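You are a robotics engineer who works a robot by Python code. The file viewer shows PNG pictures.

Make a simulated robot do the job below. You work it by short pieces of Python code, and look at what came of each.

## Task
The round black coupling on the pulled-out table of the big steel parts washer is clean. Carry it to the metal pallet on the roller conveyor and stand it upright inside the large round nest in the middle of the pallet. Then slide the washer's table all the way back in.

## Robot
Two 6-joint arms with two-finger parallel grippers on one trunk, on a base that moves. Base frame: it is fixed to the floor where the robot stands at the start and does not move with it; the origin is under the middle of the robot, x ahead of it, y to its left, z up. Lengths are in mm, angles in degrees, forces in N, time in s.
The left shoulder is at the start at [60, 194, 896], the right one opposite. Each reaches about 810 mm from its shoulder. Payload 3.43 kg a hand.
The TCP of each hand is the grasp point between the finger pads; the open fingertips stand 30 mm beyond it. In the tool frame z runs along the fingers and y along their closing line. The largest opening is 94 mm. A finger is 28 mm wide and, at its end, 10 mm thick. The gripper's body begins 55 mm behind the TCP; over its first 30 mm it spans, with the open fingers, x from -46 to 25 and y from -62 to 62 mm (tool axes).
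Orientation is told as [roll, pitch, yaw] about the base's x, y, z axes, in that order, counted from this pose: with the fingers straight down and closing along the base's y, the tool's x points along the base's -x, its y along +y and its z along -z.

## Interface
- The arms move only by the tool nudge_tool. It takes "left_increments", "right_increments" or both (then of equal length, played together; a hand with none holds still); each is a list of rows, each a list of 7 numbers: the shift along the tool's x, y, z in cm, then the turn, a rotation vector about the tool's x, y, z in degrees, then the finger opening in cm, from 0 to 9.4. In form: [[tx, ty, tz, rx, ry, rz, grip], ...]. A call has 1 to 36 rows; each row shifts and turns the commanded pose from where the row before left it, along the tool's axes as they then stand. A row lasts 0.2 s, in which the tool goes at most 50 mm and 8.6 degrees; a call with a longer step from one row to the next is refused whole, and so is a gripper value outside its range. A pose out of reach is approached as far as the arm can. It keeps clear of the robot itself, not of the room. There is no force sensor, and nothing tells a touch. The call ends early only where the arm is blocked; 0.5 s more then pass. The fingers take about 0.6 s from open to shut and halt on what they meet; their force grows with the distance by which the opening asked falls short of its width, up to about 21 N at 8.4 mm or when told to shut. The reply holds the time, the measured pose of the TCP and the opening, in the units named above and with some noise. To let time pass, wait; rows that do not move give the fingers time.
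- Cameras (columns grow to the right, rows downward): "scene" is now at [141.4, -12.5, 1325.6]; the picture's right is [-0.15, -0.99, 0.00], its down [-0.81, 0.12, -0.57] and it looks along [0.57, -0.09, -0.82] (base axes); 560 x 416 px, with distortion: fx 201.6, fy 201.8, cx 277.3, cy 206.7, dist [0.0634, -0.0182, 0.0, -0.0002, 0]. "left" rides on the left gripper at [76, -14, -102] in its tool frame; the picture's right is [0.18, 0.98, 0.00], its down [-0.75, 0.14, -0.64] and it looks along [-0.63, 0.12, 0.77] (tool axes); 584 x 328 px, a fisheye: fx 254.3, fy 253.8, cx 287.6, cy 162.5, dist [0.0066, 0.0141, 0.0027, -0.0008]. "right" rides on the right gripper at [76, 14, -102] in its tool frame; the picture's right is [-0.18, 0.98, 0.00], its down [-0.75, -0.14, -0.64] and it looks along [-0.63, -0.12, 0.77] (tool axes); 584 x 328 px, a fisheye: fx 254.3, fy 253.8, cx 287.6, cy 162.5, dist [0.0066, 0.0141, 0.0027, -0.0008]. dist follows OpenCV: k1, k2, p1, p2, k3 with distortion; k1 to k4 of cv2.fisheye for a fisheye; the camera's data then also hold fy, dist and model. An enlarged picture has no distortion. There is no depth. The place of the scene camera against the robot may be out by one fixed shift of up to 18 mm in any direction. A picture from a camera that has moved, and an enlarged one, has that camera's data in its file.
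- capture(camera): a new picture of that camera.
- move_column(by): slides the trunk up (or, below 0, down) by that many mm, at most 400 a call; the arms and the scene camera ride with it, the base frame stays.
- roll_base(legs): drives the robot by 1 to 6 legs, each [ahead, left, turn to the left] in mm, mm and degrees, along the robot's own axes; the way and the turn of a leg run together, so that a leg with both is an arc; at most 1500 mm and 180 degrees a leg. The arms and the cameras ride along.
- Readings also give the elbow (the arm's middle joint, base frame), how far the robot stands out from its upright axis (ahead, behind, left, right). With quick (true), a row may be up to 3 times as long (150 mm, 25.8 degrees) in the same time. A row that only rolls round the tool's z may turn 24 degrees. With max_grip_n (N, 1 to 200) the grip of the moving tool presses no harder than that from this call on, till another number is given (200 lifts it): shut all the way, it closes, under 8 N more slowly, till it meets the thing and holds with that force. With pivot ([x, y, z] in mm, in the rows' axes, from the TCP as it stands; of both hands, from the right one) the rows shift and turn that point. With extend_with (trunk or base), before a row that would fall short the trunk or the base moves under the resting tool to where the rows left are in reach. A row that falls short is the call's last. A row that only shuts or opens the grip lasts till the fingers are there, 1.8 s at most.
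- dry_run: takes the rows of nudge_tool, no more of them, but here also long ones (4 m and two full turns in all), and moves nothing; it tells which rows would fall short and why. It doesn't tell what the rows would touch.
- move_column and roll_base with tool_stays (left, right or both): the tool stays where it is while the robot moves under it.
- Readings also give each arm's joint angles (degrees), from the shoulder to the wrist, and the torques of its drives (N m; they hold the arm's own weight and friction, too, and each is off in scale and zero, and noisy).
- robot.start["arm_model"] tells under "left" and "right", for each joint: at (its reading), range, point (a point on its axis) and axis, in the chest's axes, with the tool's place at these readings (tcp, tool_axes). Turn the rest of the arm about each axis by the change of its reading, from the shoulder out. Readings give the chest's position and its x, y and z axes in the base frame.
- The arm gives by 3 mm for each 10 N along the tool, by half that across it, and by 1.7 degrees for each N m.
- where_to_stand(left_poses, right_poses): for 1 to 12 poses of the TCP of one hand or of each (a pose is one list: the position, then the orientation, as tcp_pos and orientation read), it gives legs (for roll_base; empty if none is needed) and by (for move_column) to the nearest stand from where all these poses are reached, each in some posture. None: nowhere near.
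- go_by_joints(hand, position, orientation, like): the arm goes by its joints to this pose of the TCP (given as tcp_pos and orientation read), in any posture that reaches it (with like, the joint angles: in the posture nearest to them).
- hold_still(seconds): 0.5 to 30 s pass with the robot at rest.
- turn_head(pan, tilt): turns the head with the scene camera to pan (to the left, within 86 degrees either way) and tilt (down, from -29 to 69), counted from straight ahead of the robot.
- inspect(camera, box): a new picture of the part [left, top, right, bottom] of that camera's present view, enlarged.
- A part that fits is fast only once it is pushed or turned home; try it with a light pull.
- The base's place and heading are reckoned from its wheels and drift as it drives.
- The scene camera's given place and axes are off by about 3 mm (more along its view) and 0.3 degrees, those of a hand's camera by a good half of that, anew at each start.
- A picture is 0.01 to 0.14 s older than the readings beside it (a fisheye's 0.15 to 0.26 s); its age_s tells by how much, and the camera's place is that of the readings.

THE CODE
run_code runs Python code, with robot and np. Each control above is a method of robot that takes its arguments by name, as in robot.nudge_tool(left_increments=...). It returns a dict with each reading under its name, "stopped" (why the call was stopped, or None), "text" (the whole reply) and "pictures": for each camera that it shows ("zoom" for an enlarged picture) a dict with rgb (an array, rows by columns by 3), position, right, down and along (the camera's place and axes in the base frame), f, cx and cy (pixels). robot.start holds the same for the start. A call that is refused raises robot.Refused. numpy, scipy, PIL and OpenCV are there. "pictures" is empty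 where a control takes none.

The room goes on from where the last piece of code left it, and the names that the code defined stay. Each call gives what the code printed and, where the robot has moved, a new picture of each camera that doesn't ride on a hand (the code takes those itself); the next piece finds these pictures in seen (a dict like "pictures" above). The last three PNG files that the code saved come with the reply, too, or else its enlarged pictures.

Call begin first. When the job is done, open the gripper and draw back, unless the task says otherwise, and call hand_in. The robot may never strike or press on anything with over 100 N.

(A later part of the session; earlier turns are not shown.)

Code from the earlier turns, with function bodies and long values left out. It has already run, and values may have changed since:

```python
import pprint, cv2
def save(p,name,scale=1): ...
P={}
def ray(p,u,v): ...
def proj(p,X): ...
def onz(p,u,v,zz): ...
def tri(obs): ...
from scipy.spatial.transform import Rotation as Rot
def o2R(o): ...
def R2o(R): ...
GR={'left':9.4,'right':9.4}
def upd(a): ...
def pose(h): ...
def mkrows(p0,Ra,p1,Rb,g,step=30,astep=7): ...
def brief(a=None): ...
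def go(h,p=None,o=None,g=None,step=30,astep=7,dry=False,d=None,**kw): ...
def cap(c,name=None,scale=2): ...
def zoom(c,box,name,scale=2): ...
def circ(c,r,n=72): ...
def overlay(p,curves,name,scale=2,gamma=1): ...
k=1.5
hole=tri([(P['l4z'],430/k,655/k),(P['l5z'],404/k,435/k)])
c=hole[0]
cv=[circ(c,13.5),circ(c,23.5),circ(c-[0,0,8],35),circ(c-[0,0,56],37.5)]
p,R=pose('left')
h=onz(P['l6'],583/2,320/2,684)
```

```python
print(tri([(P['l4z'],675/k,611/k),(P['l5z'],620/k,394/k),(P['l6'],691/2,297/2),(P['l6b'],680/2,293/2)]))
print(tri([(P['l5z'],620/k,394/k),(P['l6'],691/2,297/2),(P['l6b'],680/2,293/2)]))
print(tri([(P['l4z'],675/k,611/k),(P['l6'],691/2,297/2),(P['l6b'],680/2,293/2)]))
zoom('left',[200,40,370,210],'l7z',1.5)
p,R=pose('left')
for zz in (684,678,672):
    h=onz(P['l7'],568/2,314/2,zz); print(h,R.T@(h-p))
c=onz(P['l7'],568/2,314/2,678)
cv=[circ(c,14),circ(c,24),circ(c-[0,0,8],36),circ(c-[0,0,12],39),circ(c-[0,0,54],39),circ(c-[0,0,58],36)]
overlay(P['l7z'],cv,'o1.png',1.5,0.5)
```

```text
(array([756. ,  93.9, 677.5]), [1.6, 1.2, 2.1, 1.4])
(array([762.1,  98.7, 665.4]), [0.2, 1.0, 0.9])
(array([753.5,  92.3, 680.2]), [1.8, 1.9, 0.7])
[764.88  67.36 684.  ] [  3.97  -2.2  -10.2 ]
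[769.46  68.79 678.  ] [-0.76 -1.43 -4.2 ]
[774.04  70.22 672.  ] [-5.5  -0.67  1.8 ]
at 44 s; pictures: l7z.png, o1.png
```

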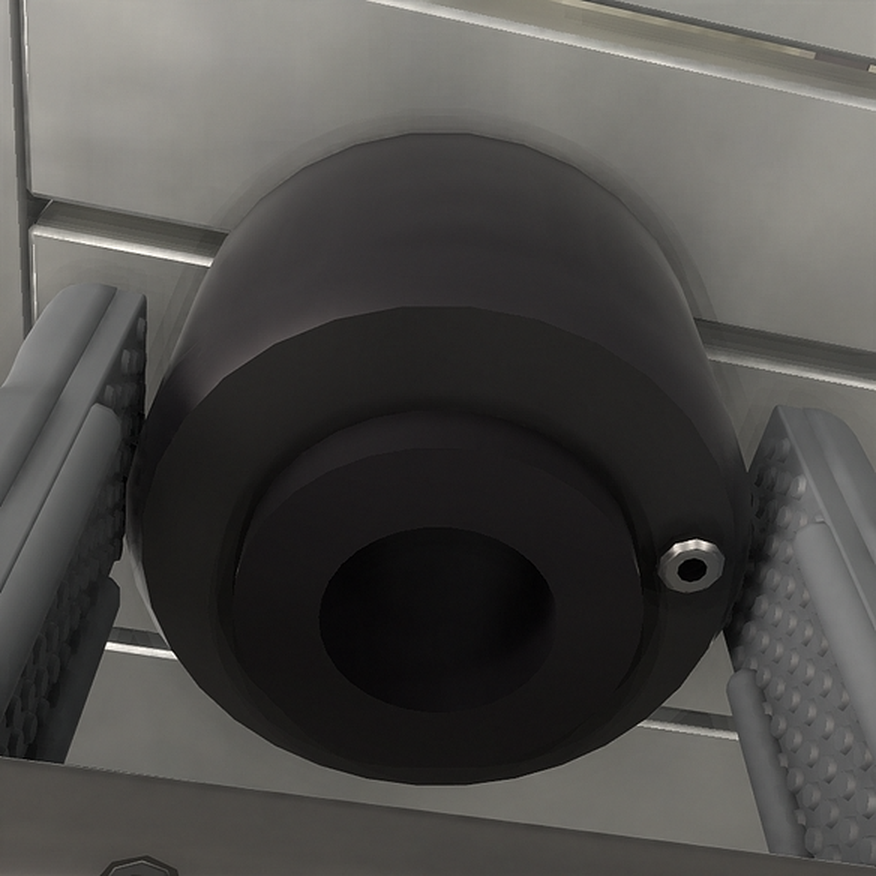

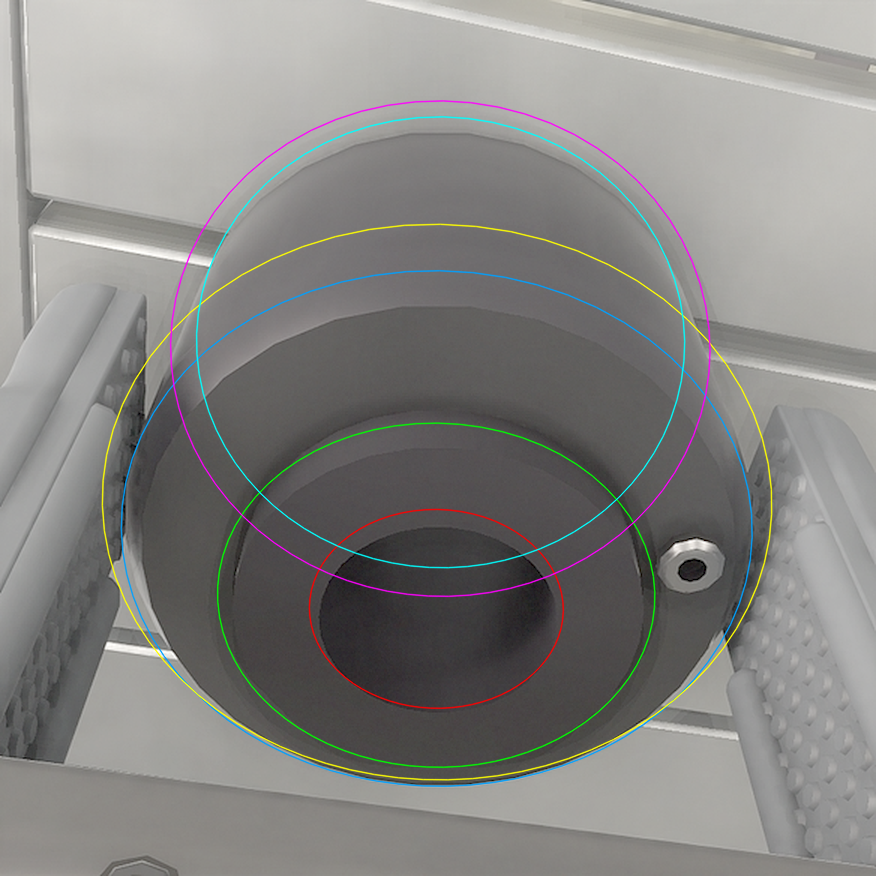

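```python
def tool_plane(pic,u,v,axis,val,p,R):
    o,d=ray(pic,u,v); o=R.T@(o-p); d=R.T@d
    return o+d*(val-o[axis])/d[axis]
p7,R7=pose('left')
for uv in [(143,292),(780,405),(735,645),(120,560)]:
    print(uv,tool_plane(P['l7z'],uv[0]/k,uv[1]/k,2,30,p7,R7))
from scipy.optimize import least_squares
def fitc(pic,pts,zz,k=1.5):
    X=np.array([onz(pic,u/k,v/k,zz)[:2] for u,v in pts])
    f=lambda q:np.hypot(X[:,0]-q[0],X[:,1]-q[1])-q[2]
    r=least_squares(f,[X[:,0].mean(),X[:,1].mean(),20]); return r.x, np.abs(r.fun).max()
b7=[(319,620),(436,527),(555,618),(440,712),(350,558),(520,555)]
b5=[(304,432),(405,343),(505,428),(405,526)]
b4=[(318,650),(415,587),(542,660),(440,722)]
f7=[(140,530),(430,306),(440,785),(250,358),(620,358),(736,540)]
f5=[(152,380),(405,152),(405,617),(660,390)]
f4=[(152,560),(400,406),(470,768),(720,610)]
for zz in (684,678,672,666):
    print(zz,'bore',fitc(P['l7z'],b7,zz)[0],fitc(P['l5z'],b5,zz)[0],fitc(P['l4z'],b4,zz)[0])
    print(zz,'face',fitc(P['l7z'],f7,zz-8)[0],fitc(P['l5z'],f5,zz-8)[0],fitc(P['l4z'],f4,zz-8)[0])
for n in ('l4z','l5z','l7z','l1z','r1z'): print(n,P[n]['position'],P[n]['age_s'])
bl1=[(330,577),(365,544),(455,617),(420,650)]
br1=[(406,608),(492,541),(526,565),(440,631)]
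for zz in (690,684,678,672): print(zz,fitc(P['l1z'],bl1,zz)[0],fitc(P['r1z'],br1,zz)[0])
```

```text
(143, 292) [ 14.93 -40.46  30.  ]
(780, 405) [14.56 40.6  30.  ]
(735, 645) [-25.16  48.5   30.  ]
(120, 560) [-26.09 -43.08  30.  ]
684 bore [766.18  67.97  12.36] [769.02  69.03  13.08] [769.05  69.17  13.11]
684 face [766.74  68.15  32.34] [769.26  69.26  33.77] [770.13  69.5   34.08]
678 bore [770.85  69.43  13.15] [772.06  69.97  13.58] [777.15  70.67  13.71]
678 face [771.08  69.51  34.23] [772.16  70.16  35.01] [777.81  70.94  35.55]
672 bore [775.51  70.9   13.94] [775.1   70.91  14.08] [785.24  72.18  14.31]
672 face [775.41  70.88  36.13] [775.07  71.06  36.25] [785.48  72.37  37.02]
666 bore [780.18  72.36  14.72] [778.15  71.85  14.59] [793.34  73.68  14.91]
666 face [779.74  72.24  38.02] [777.97  71.96  37.49] [793.16  73.8   38.49]
l4z [592.3  36.3 815. ] 0.184
l5z [690.   44.6 839.8] 0.204
l7z [692.8  44.9 778.4] 0.191
l1z [383.9 272.5 979.5] 0.182
r1z [ 338.1 -133.1  992.3] 0.213
690 [759.22  80.14  13.27] [769.62  70.45  13.78]
684 [767.    76.15  13.55] [778.19  74.49  14.05]
678 [774.78  72.16  13.82] [786.75  78.53  14.33]
672 [782.56  68.18  14.1 ] [795.32  82.57  14.6 ]
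at 44 s; pictures: none, as the robot has not moved
```

```python
Z=lambda g:[0,0,0,0,0,0,g]
a=upd(robot.nudge_tool(left_increments=[Z(9.4),Z(9.4),[-0.65,0,0.5,0,0,0,9.4],[0,0,0.5,0,0,0,9.4],Z(9.4),Z(9.4)])); brief()
a=upd(robot.nudge_tool(left_increments=[Z(8.3),Z(0),Z(0),Z(0)])); brief()
zoom('left',[190,30,380,220],'l8z',1.5)
```

```text
left [774.2, 70.7, 664.1] [0.0, 0.0, 8.1] w 93.7 q [-11.5, 67.1, 0.0, 63.9, -24.1, 55.6, 26.7] tq [-7.09, -19.34, 0.13, -4.3, -0.02, 0.0, 0.05] el [532.2, 136.9, 999.9]
right [541.3, -241.8, 880.7] [0.0, 0.2, 7.5] w 94.3 q [-10.8, -3.5, 0.0, 129.5, -22.7, 60.2, 23.5] tq [-1.61, -4.45, 0.22, -5.07, 0.03, -0.02, -0.01] el [311.3, -366.9, 1199.4]
base [196.3, -76.8, 7.7] chest [197.8, -77.4, 896.0] out [643.0, 309.0, 355.0, 366.0] t 45.4
left [774.2, 70.4, 664.2] [0.0, 0.0, 8.1] w 77.6 q [-11.5, 67.1, 0.0, 63.9, -24.1, 55.6, 26.6] tq [-5.0, -19.07, 0.36, -4.24, -0.24, 0.21, -0.02] el [532.2, 136.9, 999.9]
right [541.4, -242.0, 880.6] [0.0, 0.2, 7.5] w 94.3 q [-10.8, -3.5, 0.0, 129.5, -22.6, 60.2, 23.5] tq [-1.58, -4.56, -0.06, -4.93, 0.03, -0.04, -0.02] el [311.3, -366.9, 1199.4]
base [196.3, -76.8, 7.7] chest [197.8, -77.6, 896.0] out [643.0, 309.0, 355.0, 366.0] t 46.8
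at 47 s; pictures: scene, l8z.png
```

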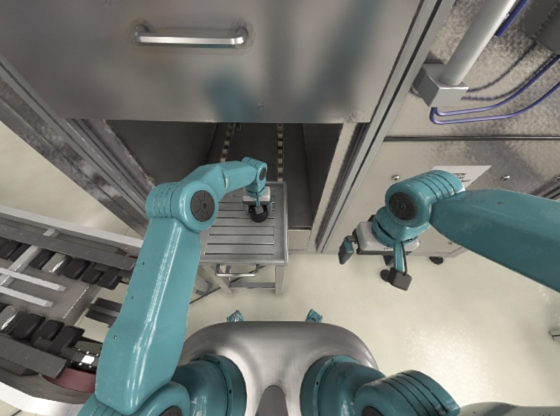

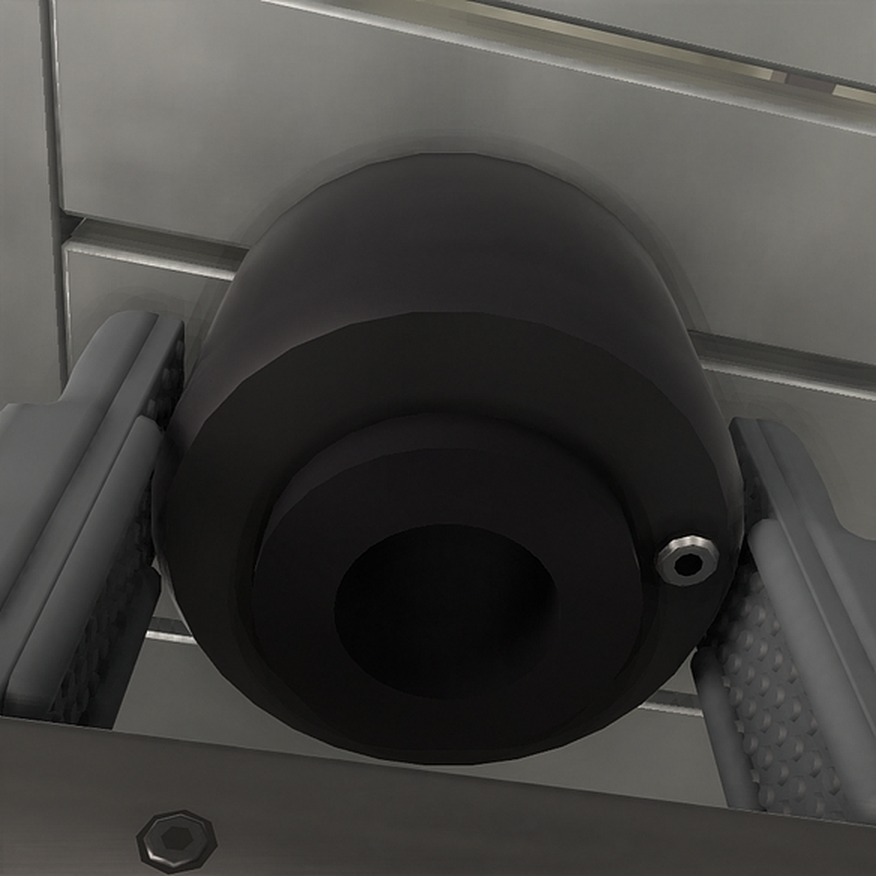

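```python
p8,R8=pose('left')
b8=[(334,612),(450,523),(560,612),(448,699)]
f8=[(166,520),(440,311),(450,764),(730,540)]
for zz in (675,672,669): print(zz,fitc(P['l8z'],b8,zz)[0],fitc(P['l8z'],f8,zz-8)[0])
a=upd(robot.nudge_tool(left_increments=[[0,0,-0.3,0,0,0,0]]*3+[[0,0,-0.5,0,0,0,0]]*3)); 
a=upd(robot.hold_still(seconds=1)); brief()
zoom('left',[190,30,380,220],'l9z',1.5)
```

```text
675 [775.11  71.68  13.86] [774.99  71.71  35.56]
672 [777.48  72.46  14.29] [777.17  72.43  36.59]
669 [779.84  73.24  14.73] [779.34  73.14  37.62]
left [775.1, 70.3, 689.2] [0.0, 0.1, 8.1] w 77.7 q [-12.4, 64.6, 0.0, 64.2, -23.3, 58.0, 26.3] tq [-10.09, -27.64, 0.07, -7.78, -0.01, -0.01, 0.0] el [526.6, 137.4, 1017.0]
right [541.4, -243.3, 878.7] [0.0, 0.2, 7.5] w 94.3 q [-10.8, -3.5, 0.0, 129.5, -22.6, 60.2, 23.5] tq [-1.79, -4.42, 0.12, -4.78, 0.04, -0.03, -0.03] el [311.3, -366.9, 1199.4]
base [196.3, -76.8, 7.7] chest [198.2, -77.3, 895.9] out [643.0, 309.0, 355.0, 366.0] t 49.6
at 50 s; pictures: scene, l9z.png
```

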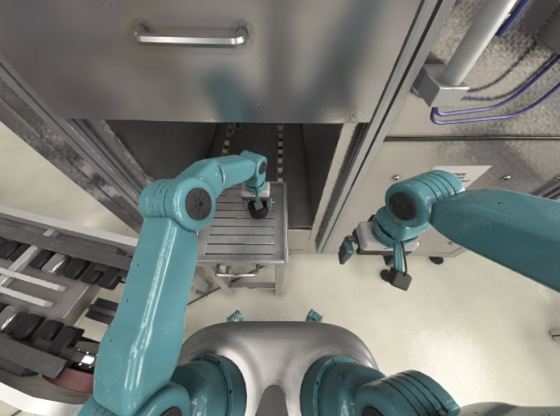

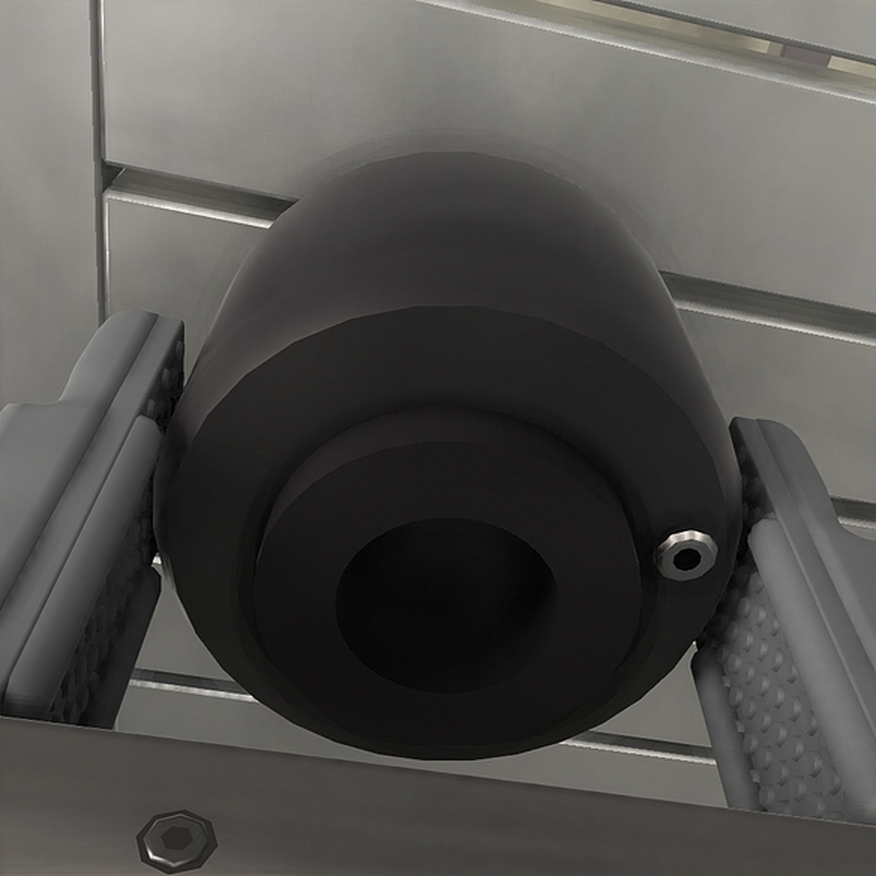

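```python
def screw(name=None):
    p=robot.inspect(camera='left',box=[190,30,380,220])['pictures']['zoom']
    if name: P[name]=p; save(p,name+'.png',1.5)
    g=cv2.cvtColor(p['rgb'].astype(np.uint8),cv2.COLOR_RGB2GRAY).astype(np.float32)
    g0=cv2.cvtColor(P['l9z']['rgb'].astype(np.uint8),cv2.COLOR_RGB2GRAY).astype(np.float32)
    t=g0[346:394,434:482]
    r=cv2.matchTemplate(g[280:430,390:520],t,cv2.TM_CCOEFF_NORMED)
    _,m,_,loc=cv2.minMaxLoc(r)
    print('screw shift px',loc[0]+390-434,loc[1]+280-346,'score',round(m,2))
for i in range(2):
    a=upd(robot.hold_still(seconds=4)); screw()
print(a['left_gripper_width'])
```

```text
screw shift px -3 -7 score 0.97
screw shift px -4 -12 score 0.98
77.8
at 58 s; pictures: scene, 079_zoom.png, 081_zoom.png
```

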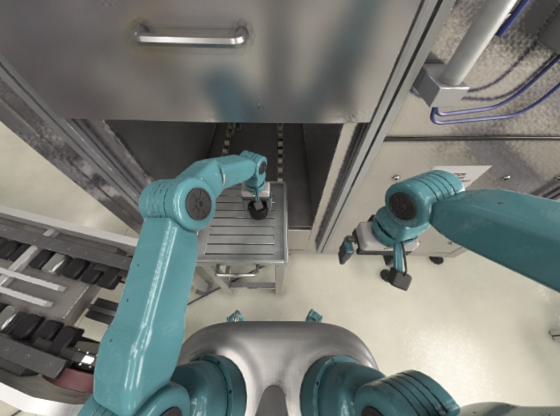

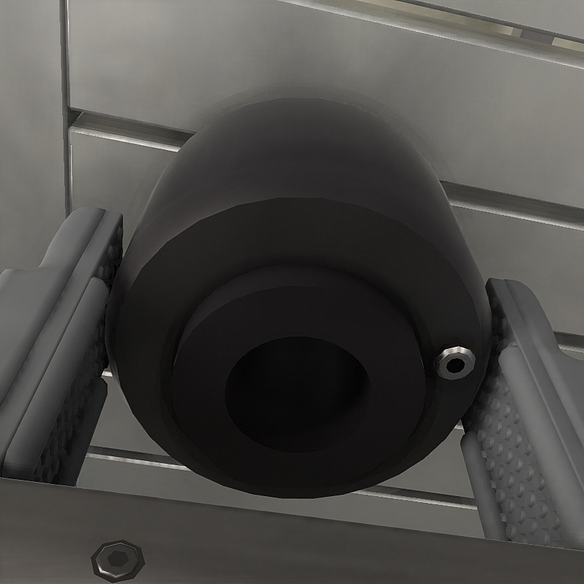

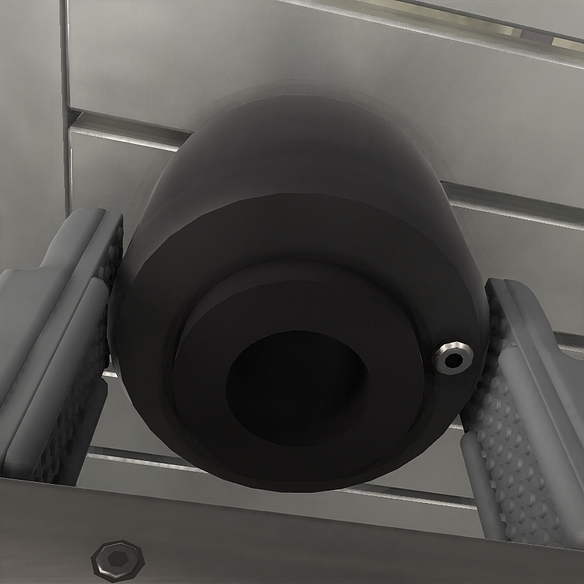

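```python
a=upd(robot.nudge_tool(left_increments=[[0,0,0.6,0,0,0,0]]*2+[[0,0,0.3,0,0,0,0]]*3+[Z(0),Z(0)])); brief()
screw('l10z')
a=upd(robot.nudge_tool(left_increments=[Z(9.4),Z(9.4)])); GR['left']=9.4; brief()
screw('l11z')
zoom('scene',[230,180,290,240],'s11z',1.5)
```

```text
left [775.2, 72.0, 672.3] [0.0, -0.1, 8.0] w 77.8 q [-11.8, 66.4, 0.0, 64.1, -23.9, 56.0, 26.6] tq [-7.75, -21.52, -0.11, -3.98, 0.27, 0.14, -0.17] el [530.8, 138.5, 1008.1]
right [541.2, -242.9, 878.8] [0.0, 0.2, 7.5] w 94.3 q [-10.7, -3.5, 0.0, 129.5, -22.7, 60.1, 23.6] tq [-1.68, -4.35, 0.06, -4.86, 0.06, -0.04, -0.02] el [311.3, -366.9, 1199.4]
base [196.3, -76.8, 7.7] chest [197.2, -76.6, 895.6] out [643.0, 309.0, 355.0, 366.0] t 59.1
screw shift px -5 -12 score 0.96
left [772.9, 71.3, 668.7] [0.0, -0.1, 8.0] w 93.7 q [-11.7, 66.6, 0.0, 64.5, -24.1, 55.5, 26.8] tq [-6.66, -18.88, 0.18, -3.96, 0.03, 0.03, -0.02] el [530.9, 138.1, 1007.1]
right [540.7, -243.0, 879.0] [0.0, 0.1, 7.5] w 94.3 q [-10.7, -3.5, 0.0, 129.5, -22.7, 60.1, 23.6] tq [-1.67, -4.9, 0.17, -5.12, 0.03, -0.01, -0.02] el [311.3, -366.9, 1199.4]
base [196.3, -76.8, 7.7] chest [196.7, -76.7, 895.5] out [642.0, 309.0, 355.0, 366.0] t 59.9
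screw shift px -3 0 score 0.96
at 60 s; pictures: scene, l10z.png, l11z.png, s11z.png
```

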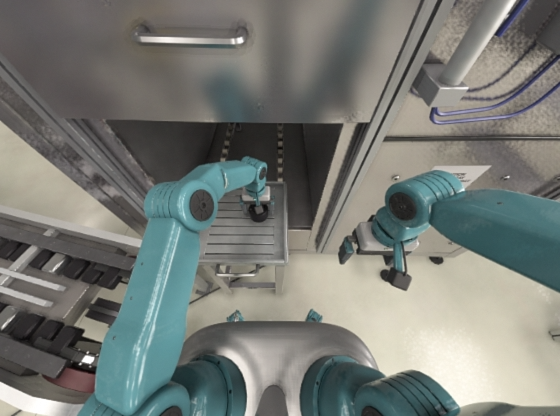

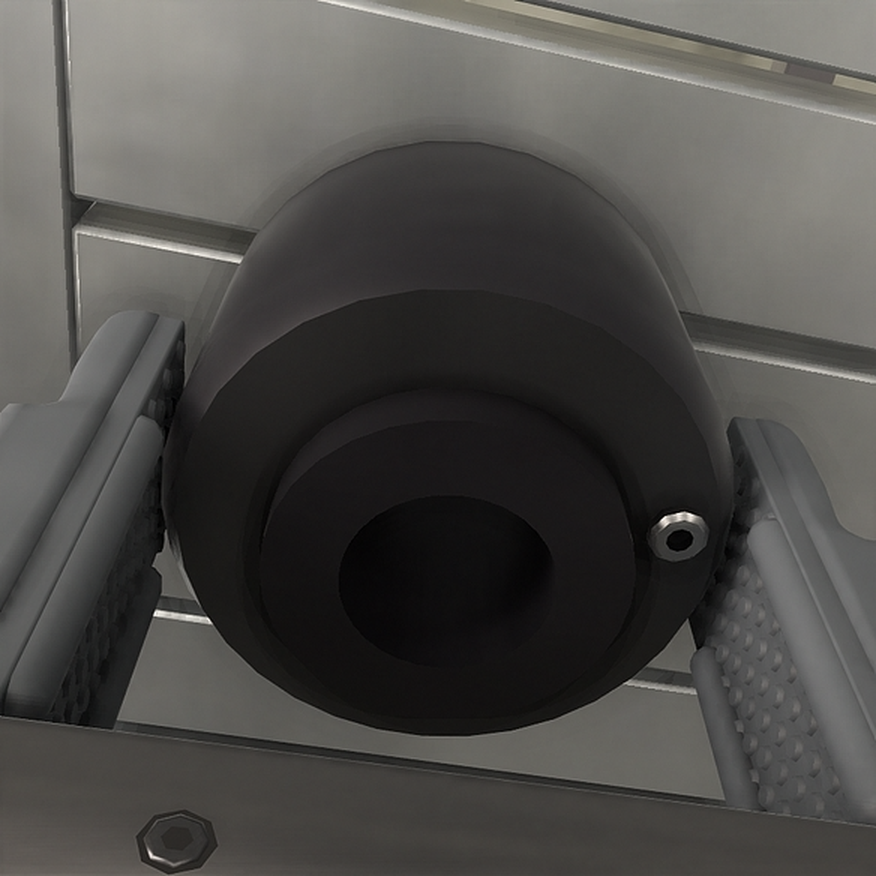

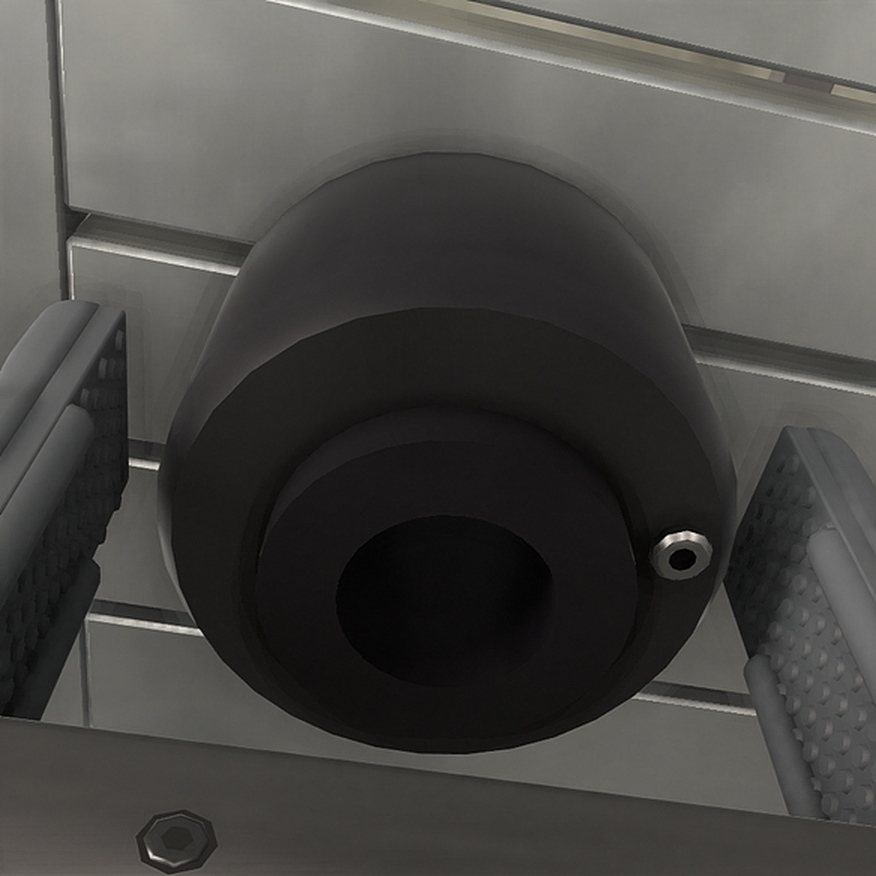

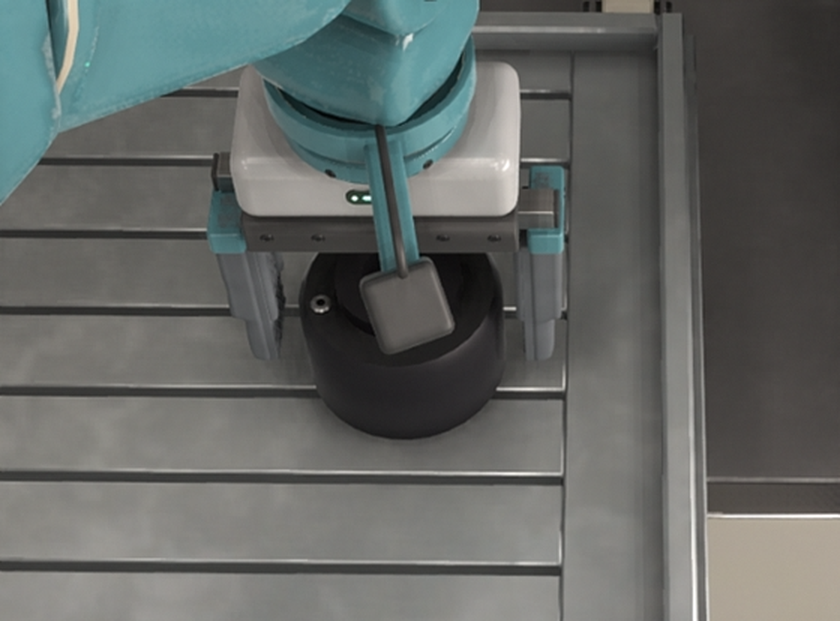

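```python
def rows_from(poses,g):
    rows=[]
    for (p0,Ra),(p1,Rb) in zip(poses[:-1],poses[1:]):
        rows.append([float(x) for x in Ra.T@(p1-p0)/10]+[float(x) for x in np.degrees(Rot.from_matrix(Ra.T@Rb).as_rotvec())]+[float(g)])
    return rows
def sm(t): t=np.clip(t,0,1); return t*t*(3-2*t)
def slerp(Ra,Rb,t): return Ra@Rot.from_rotvec(Rot.from_matrix(Ra.T@Rb).as_rotvec()*t).as_matrix()
print('slot',tri([(P['l5z'],48/k,122/k),(P['l8z'],66/k,247/k),(P['l7z'],35/k,232/k)]))
o,d=ray(P['l8z'],445/k,152/k)
for zz in range(612,634,3):
    X=o+d*(zz-o[2])/d[2]; print(zz,np.hypot(X[0]-776.3,X[1]-72.1).round(1))
p,R=pose('left')
b11=[(336,600),(445,515),(553,600),(445,686)]
print(p,fitc(P['l11z'],b11,677)[0],fitc(P['l11z'],b11,674)[0])
def carry_path(p,R,n=20):
    pT=np.array([590,0,830.]); RT=o2R([-90,0,8]); out=[]
    for i in range(n+1):
        t=i/n
        q=p.copy(); q[:2]=p[:2]+(pT-p)[:2]*sm((t-0.2)/0.8)
        q[2]=p[2]+60*sm(t/0.35)+(pT[2]-p[2]-60)*sm((t-0.15)/0.85)
        out.append((q,slerp(R,RT,sm((t-0.15)/0.85))))
    return out
rows=rows_from(carry_path(p,R),0)
print(np.array(rows))
print(robot.dry_run(left_increments=rows)['text'])
```

```text
slot (array([767.3,   9.8, 621.2]), [0.8, 1.1, 0.5])
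612 37.8
615 38.6
618 39.4
621 40.2
624 41.1
627 41.9
630 42.7
633 43.5
[772.9  71.3 668.7] [773.96  71.88  13.37] [776.28  72.64  13.78]
[[-0.   -0.   -0.33  0.    0.    0.    0.  ]
 [-0.   -0.   -0.86  0.    0.    0.    0.  ]
 [-0.   -0.   -1.17  0.    0.    0.    0.  ]
 [-0.   -0.   -1.38  0.9   0.   -0.    0.  ]
 [ 0.21 -0.07 -1.46  2.55  0.   -0.    0.  ]
 [ 0.6  -0.22 -1.29  3.98  0.   -0.    0.  ]
 [ 0.94 -0.34 -0.88  5.18  0.   -0.    0.  ]
 [ 1.22 -0.43 -0.62  6.17  0.01 -0.01  0.  ]
 [ 1.44 -0.58 -0.63  6.94  0.01 -0.01  0.  ]
 [ 1.61 -0.71 -0.6   7.49  0.01 -0.01  0.  ]
 [ 1.72 -0.82 -0.52  7.82  0.01 -0.01  0.  ]
 [ 1.78 -0.9  -0.4   7.93  0.01 -0.01  0.  ]
 [ 1.78 -0.94 -0.26  7.82  0.01 -0.01  0.  ]
 [ 1.73 -0.93 -0.12  7.49  0.01 -0.01  0.  ]
 [ 1.61 -0.87  0.    6.94  0.01 -0.01  0.  ]
 [ 1.45 -0.77  0.1   6.17  0.01 -0.01  0.  ]
 [ 1.22 -0.63  0.15  5.18  0.   -0.    0.  ]
 [ 0.94 -0.47  0.16  3.98  0.   -0.    0.  ]
 [ 0.61 -0.29  0.13  2.55  0.   -0.    0.  ]
 [ 0.21 -0.1   0.05  0.9   0.   -0.    0.  ]]
every row is in reach
at 60 s; pictures: scene
```

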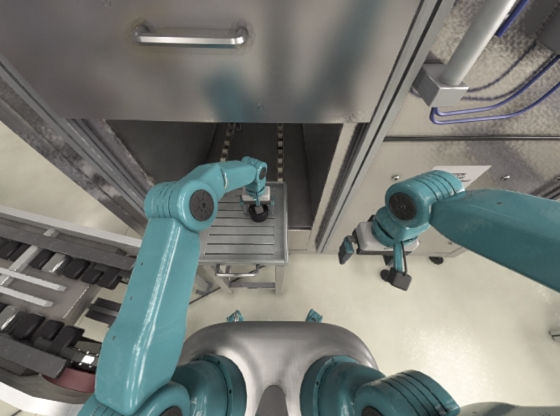

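```python
a=upd(robot.nudge_tool(left_increments=[[-0.1,0,0.5,0,0,0,9.4],[-0.05,0,0.5,0,0,0,9.4],[0,0,0.4,0,0,0,9.4],Z(9.4),Z(9.4)])); brief()
a=upd(robot.nudge_tool(left_increments=[Z(8.3),Z(0),Z(0),Z(0)])); GR['left']=0; brief()
zoom('left',[190,30,380,220],'l12z',1.5)
zoom('scene',[230,180,290,240],'s12z',1.5)
```

```text
left [775.4, 72.3, 654.3] [0.0, -0.1, 8.0] w 93.7 q [-11.1, 68.6, 0.0, 63.1, -24.4, 54.7, 26.7] tq [-7.22, -18.58, -0.06, -3.84, -0.04, -0.11, 0.1] el [536.0, 138.7, 993.8]
right [540.8, -243.0, 879.1] [0.0, 0.1, 7.5] w 94.3 q [-10.8, -3.5, 0.0, 129.5, -22.7, 60.1, 23.5] tq [-1.89, -4.63, 0.16, -5.11, 0.06, -0.04, -0.01] el [311.3, -366.9, 1199.4]
base [196.3, -76.8, 7.7] chest [196.8, -76.7, 895.5] out [644.0, 309.0, 355.0, 366.0] t 61.0
left [775.4, 72.5, 654.0] [0.0, -0.1, 8.0] w 77.7 q [-11.1, 68.6, 0.0, 63.2, -24.4, 54.7, 26.7] tq [-7.48, -20.45, 0.19, -4.75, 0.04, -0.01, -0.04] el [536.0, 138.7, 993.8]
right [541.1, -242.9, 879.1] [0.0, 0.2, 7.5] w 94.3 q [-10.8, -3.5, 0.0, 129.5, -22.6, 60.2, 23.5] tq [-1.69, -4.62, 0.23, -5.2, 0.02, -0.07, -0.01] el [311.3, -366.9, 1199.4]
base [196.3, -76.8, 7.7] chest [197.0, -76.6, 895.5] out [644.0, 309.0, 355.0, 366.0] t 62.8
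at 63 s; pictures: scene, l12z.png, s12z.png
```

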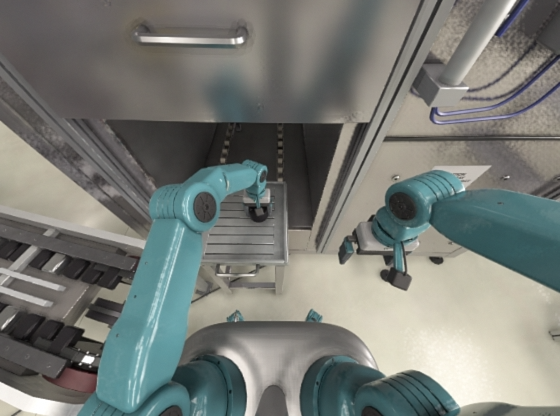

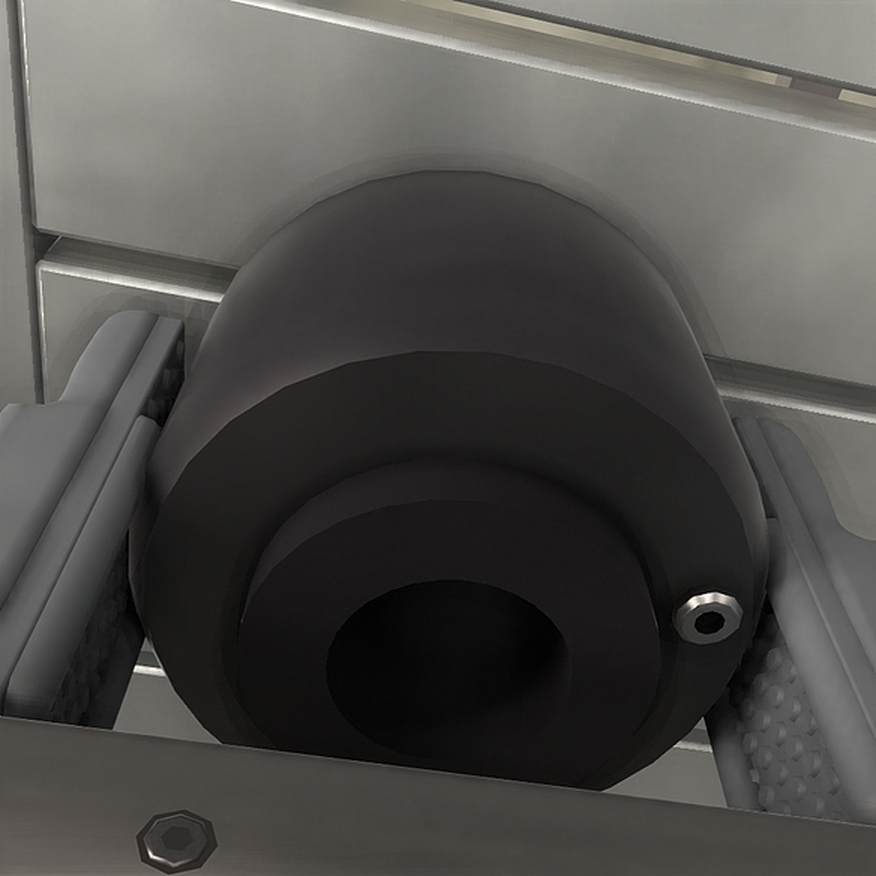

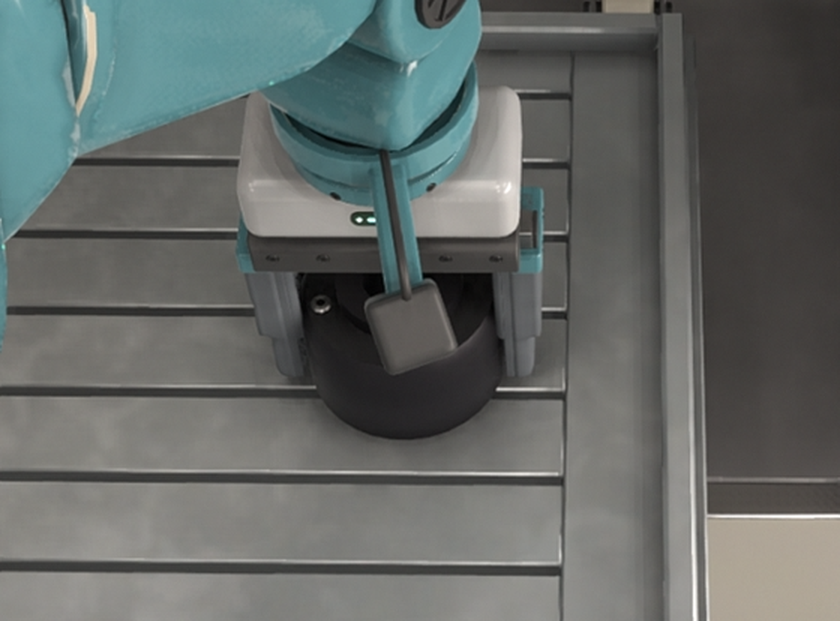

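```python
def screw(name=None):
    p=robot.inspect(camera='left',box=[190,30,380,220])['pictures']['zoom']
    if name: P[name]=p; save(p,name+'.png',1.5)
    g=cv2.cvtColor(p['rgb'].astype(np.uint8),cv2.COLOR_RGB2GRAY).astype(np.float32)
    g0=cv2.cvtColor(P['l12z']['rgb'].astype(np.uint8),cv2.COLOR_RGB2GRAY).astype(np.float32)
    t=g0[388:436,449:497]
    r=cv2.matchTemplate(g[280:480,390:540],t,cv2.TM_CCOEFF_NORMED)
    _,m,_,loc=cv2.minMaxLoc(r)
    print('screw shift px',loc[0]+390-449,loc[1]+280-388,'score',round(m,2))
p,R=pose('left')
a=upd(robot.nudge_tool(left_increments=rows_from(carry_path(p,R),0))); brief()
screw('l13z')
a=upd(robot.hold_still(seconds=3)); screw('l14z')
```

```text
left [590.6, -0.5, 831.6] [-89.9, 0.4, 7.8] w 77.6 q [9.0, 41.7, 0.0, 123.6, 76.1, 72.8, -74.5] tq [-7.21, -17.8, -0.05, -2.25, 0.8, 3.66, 0.03] el [444.4, 262.9, 1086.8]
right [541.3, -242.8, 879.0] [0.0, 0.2, 7.5] w 94.3 q [-10.8, -3.5, 0.0, 129.5, -22.6, 60.2, 23.5] tq [-1.85, -4.74, 0.15, -4.89, 0.05, 0.0, 0.0] el [311.3, -366.9, 1199.4]
base [196.3, -76.8, 7.7] chest [197.3, -76.5, 895.5] out [446.0, 309.0, 368.0, 366.0] t 67.2
screw shift px 0 -4 score 0.83
screw shift px 0 -4 score 0.83
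at 70 s; pictures: scene, l13z.png, l14z.png
```

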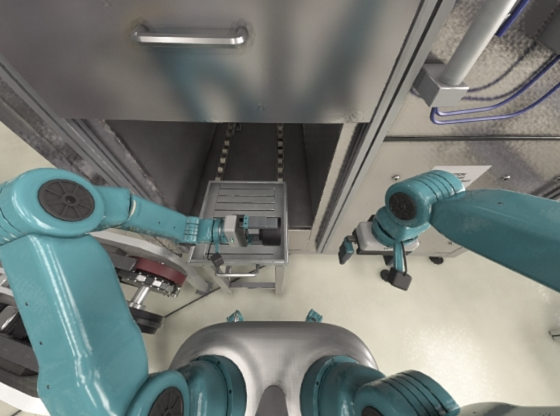

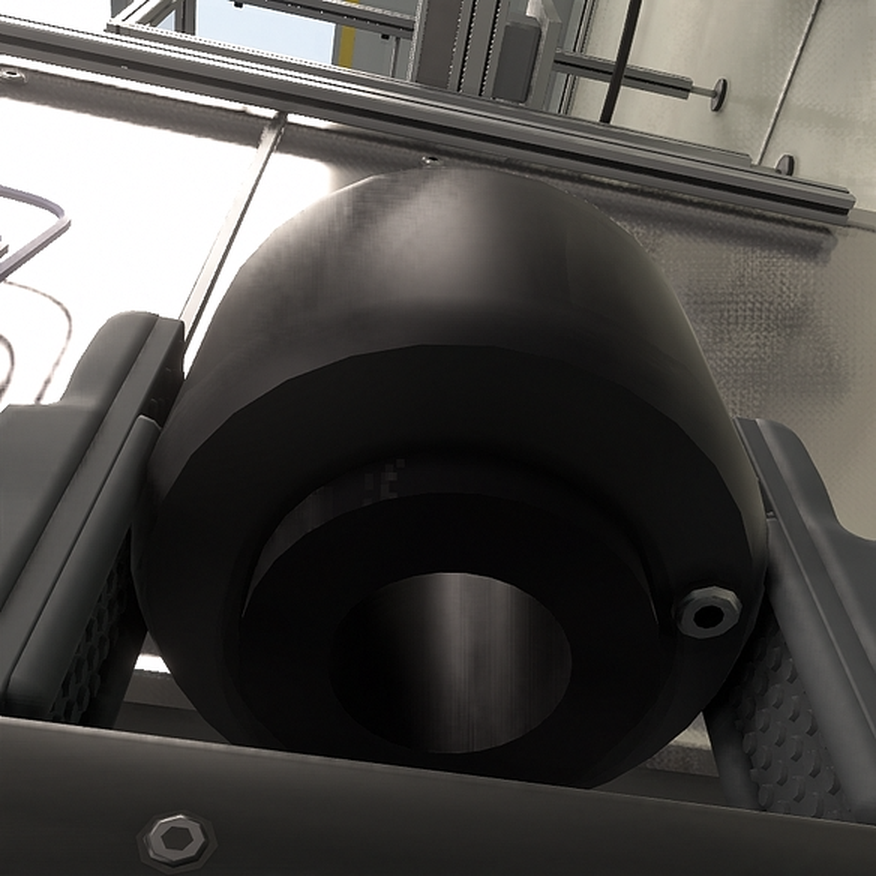

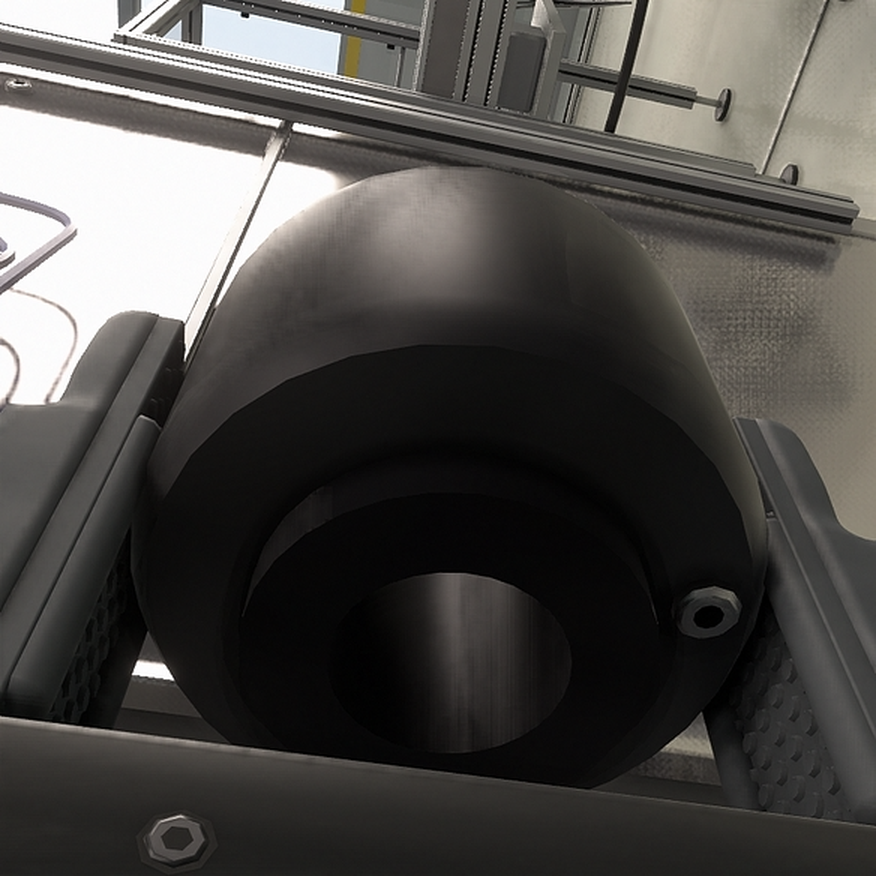

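```python
zoom('scene',[215,195,305,265],'s14z',1.5)
a=upd(robot.roll_base(legs=[[-200,-180,0]])); brief(); screw()
a=upd(robot.turn_head(pan=-86,tilt=40)); cap('scene','s15')
a=upd(robot.roll_base(legs=[[0,0,-98]])); brief(); screw()
a=upd(robot.turn_head(pan=-50,tilt=40)); cap('scene','s16')
a=upd(robot.turn_head(pan=-5,tilt=35));
```

```text
left [420.0, -207.4, 830.9] [-90.1, 0.2, 8.0] w 77.6 q [9.1, 41.6, 0.0, 123.9, 76.6, 72.8, -75.0] tq [-7.18, -17.99, 0.28, -2.06, 0.7, 3.59, 0.06] el [276.6, 56.1, 1085.3]
right [369.0, -449.2, 878.1] [0.2, 0.4, 7.2] w 94.3 q [-10.8, -3.5, 0.0, 129.5, -22.7, 60.1, 23.6] tq [-1.83, -4.75, 0.01, -4.99, 0.02, -0.06, -0.03] el [140.2, -571.1, 1198.5]
base [29.6, -280.9, 7.7] chest [26.7, -281.4, 895.7] out [446.0, 312.0, 369.0, 366.0] t 74.0
screw shift px 0 -4 score 0.83
left [55.0, -680.7, 831.3] [-90.1, 0.0, -88.8] w 77.6 q [9.1, 41.6, 0.0, 123.9, 76.6, 72.8, -75.1] tq [-6.75, -17.76, 0.13, -1.92, 0.82, 3.62, -0.01] el [332.0, -573.6, 1084.3]
right [-181.3, -604.5, 879.3] [0.0, 0.3, -89.6] w 94.3 q [-10.7, -3.4, 0.0, 129.5, -22.7, 60.1, 23.6] tq [-1.75, -4.94, 0.13, -4.97, 0.09, -0.07, -0.05] el [-274.1, -359.8, 1199.3]
base [27.3, -281.8, -89.2] chest [25.8, -282.1, 896.3] out [445.0, 315.0, 368.0, 366.0] t 87.0
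screw shift px 0 -4 score 0.53
at 90 s; pictures: scene, s14z.png, s15.png, s16.png
```

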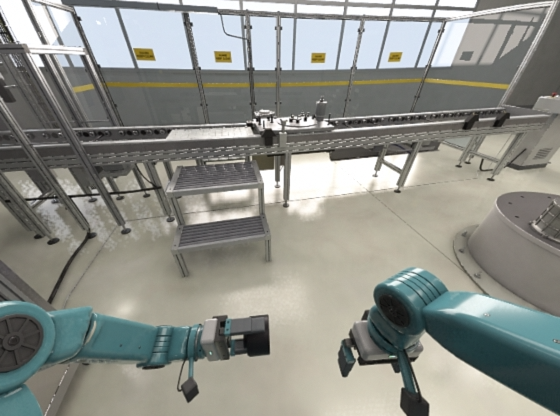

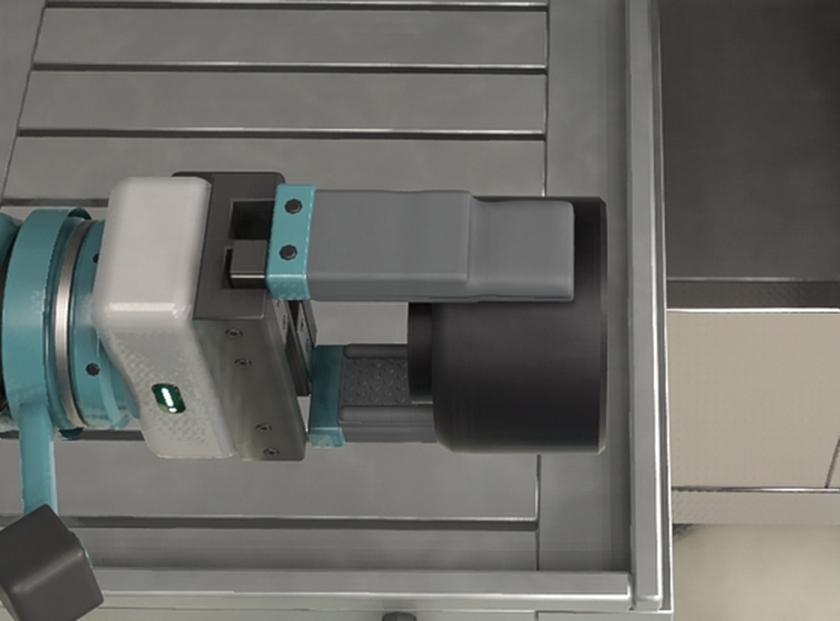

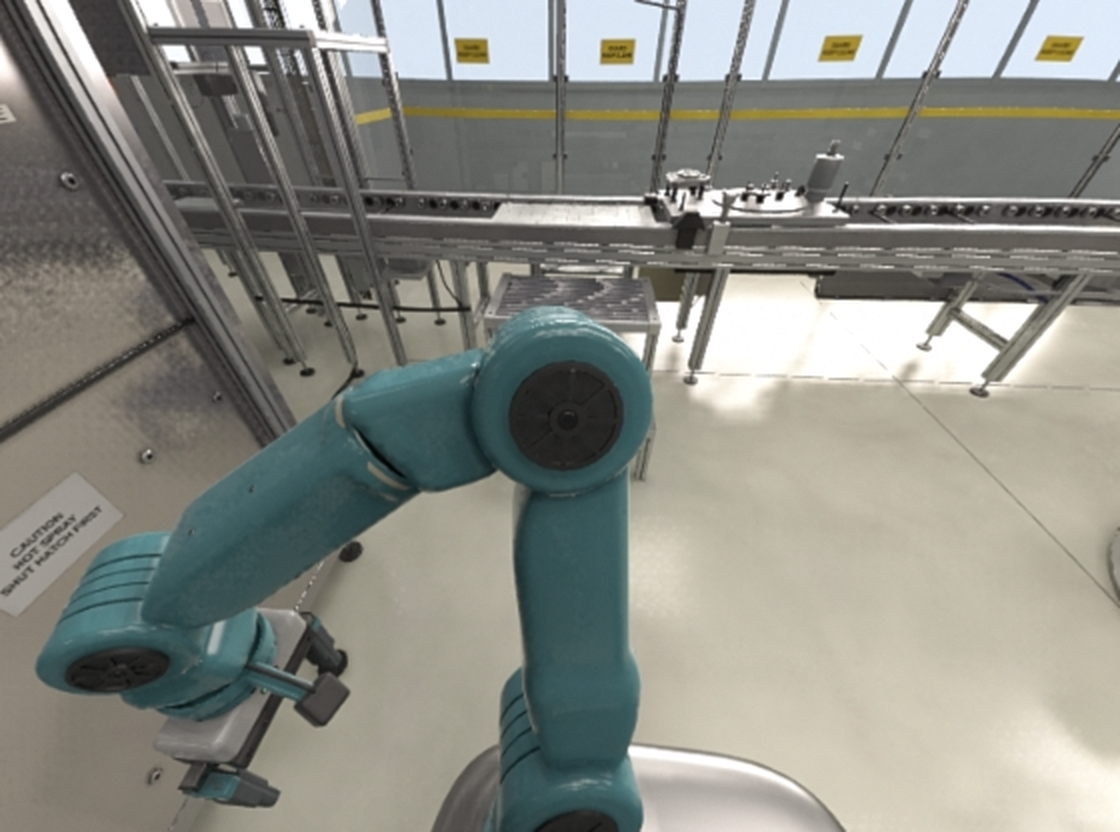

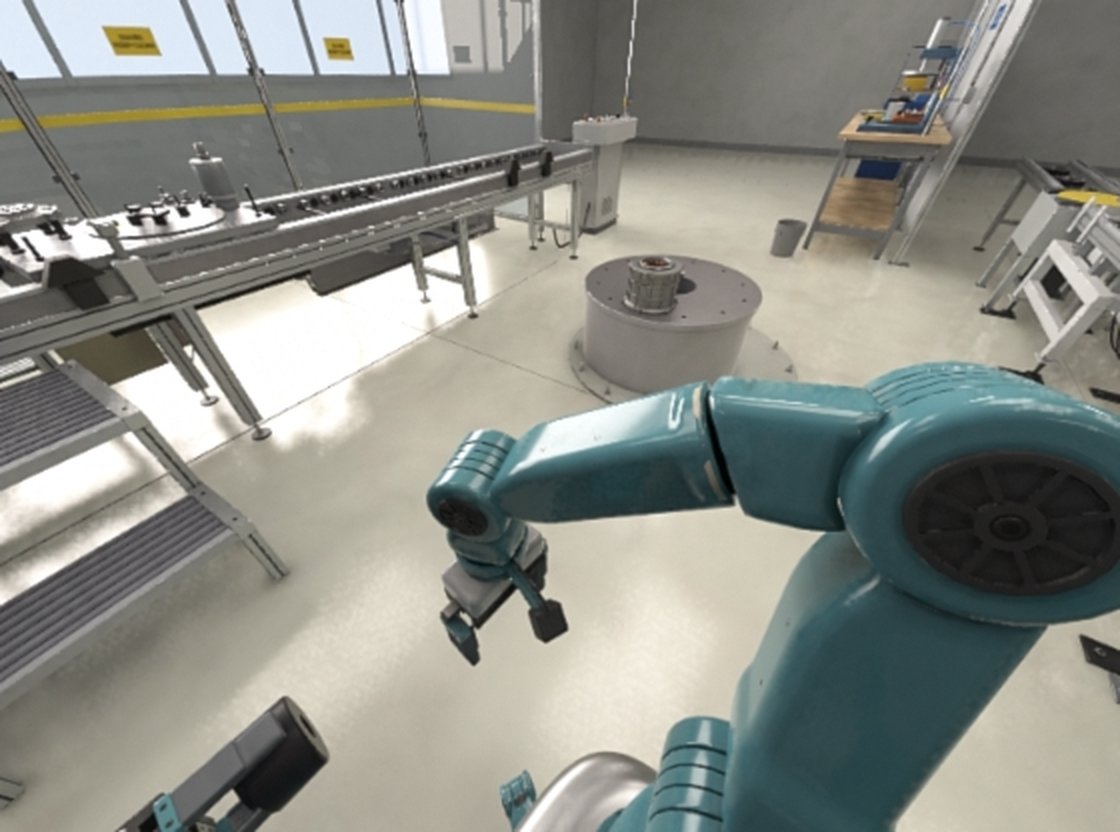

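```python
P['s17']=cap('scene')
zoom('scene',[245,90,345,150],'s17z',2)
for nm,uv in [('stool R',(269,262)),('stool L',(186,276)),('leg',(286,205)),('leg2',(398,191)),('ped',(456,250)),('ped',(475,282))]:
    print(nm,onz(P['s17'],*uv,0))
for nm,uv in [('stool R',(281,575)),('leg',(261,434)),('leg2',(473,316)),('ped',(572,350)),('ped',(600,398))]:
    print(nm,onz(P['s16'],uv[0]/2,uv[1]/2,0))
for zz in (750,800,850): print(zz,onz(P['zp'],556/2,410/2,zz),onz(P['zp'],905/2,467/2,zz),onz(P['zp'],200/2,478/2,zz))
```

```text
stool R [    1.31 -1577.4      0.  ]
stool L [  650.39 -1497.46     0.  ]
leg [ -236.32 -2407.43     0.  ]
leg2 [-1714.06 -2613.34     0.  ]
ped [-1637.59 -1603.33     0.  ]
ped [-1523.6  -1293.78     0.  ]
stool R [    6.79 -1604.56     0.  ]
leg [ -233.33 -2417.14     0.  ]
leg2 [-1708.58 -2617.       0.  ]
ped [-1814.35 -1782.14     0.  ]
ped [-1525.68 -1353.59     0.  ]
750 [ -501.49 -3262.52   750.  ] [ -874.24 -2943.12   750.  ] [   -7.84 -2823.64   750.  ]
800 [ -456.09 -3010.86   800.  ] [ -799.1  -2716.94   800.  ] [   -1.82 -2607.     800.  ]
850 [ -410.69 -2759.19   850.  ] [ -723.95 -2490.76   850.  ] [    4.2  -2390.35   850.  ]
at 90 s; pictures: s17z.png
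```

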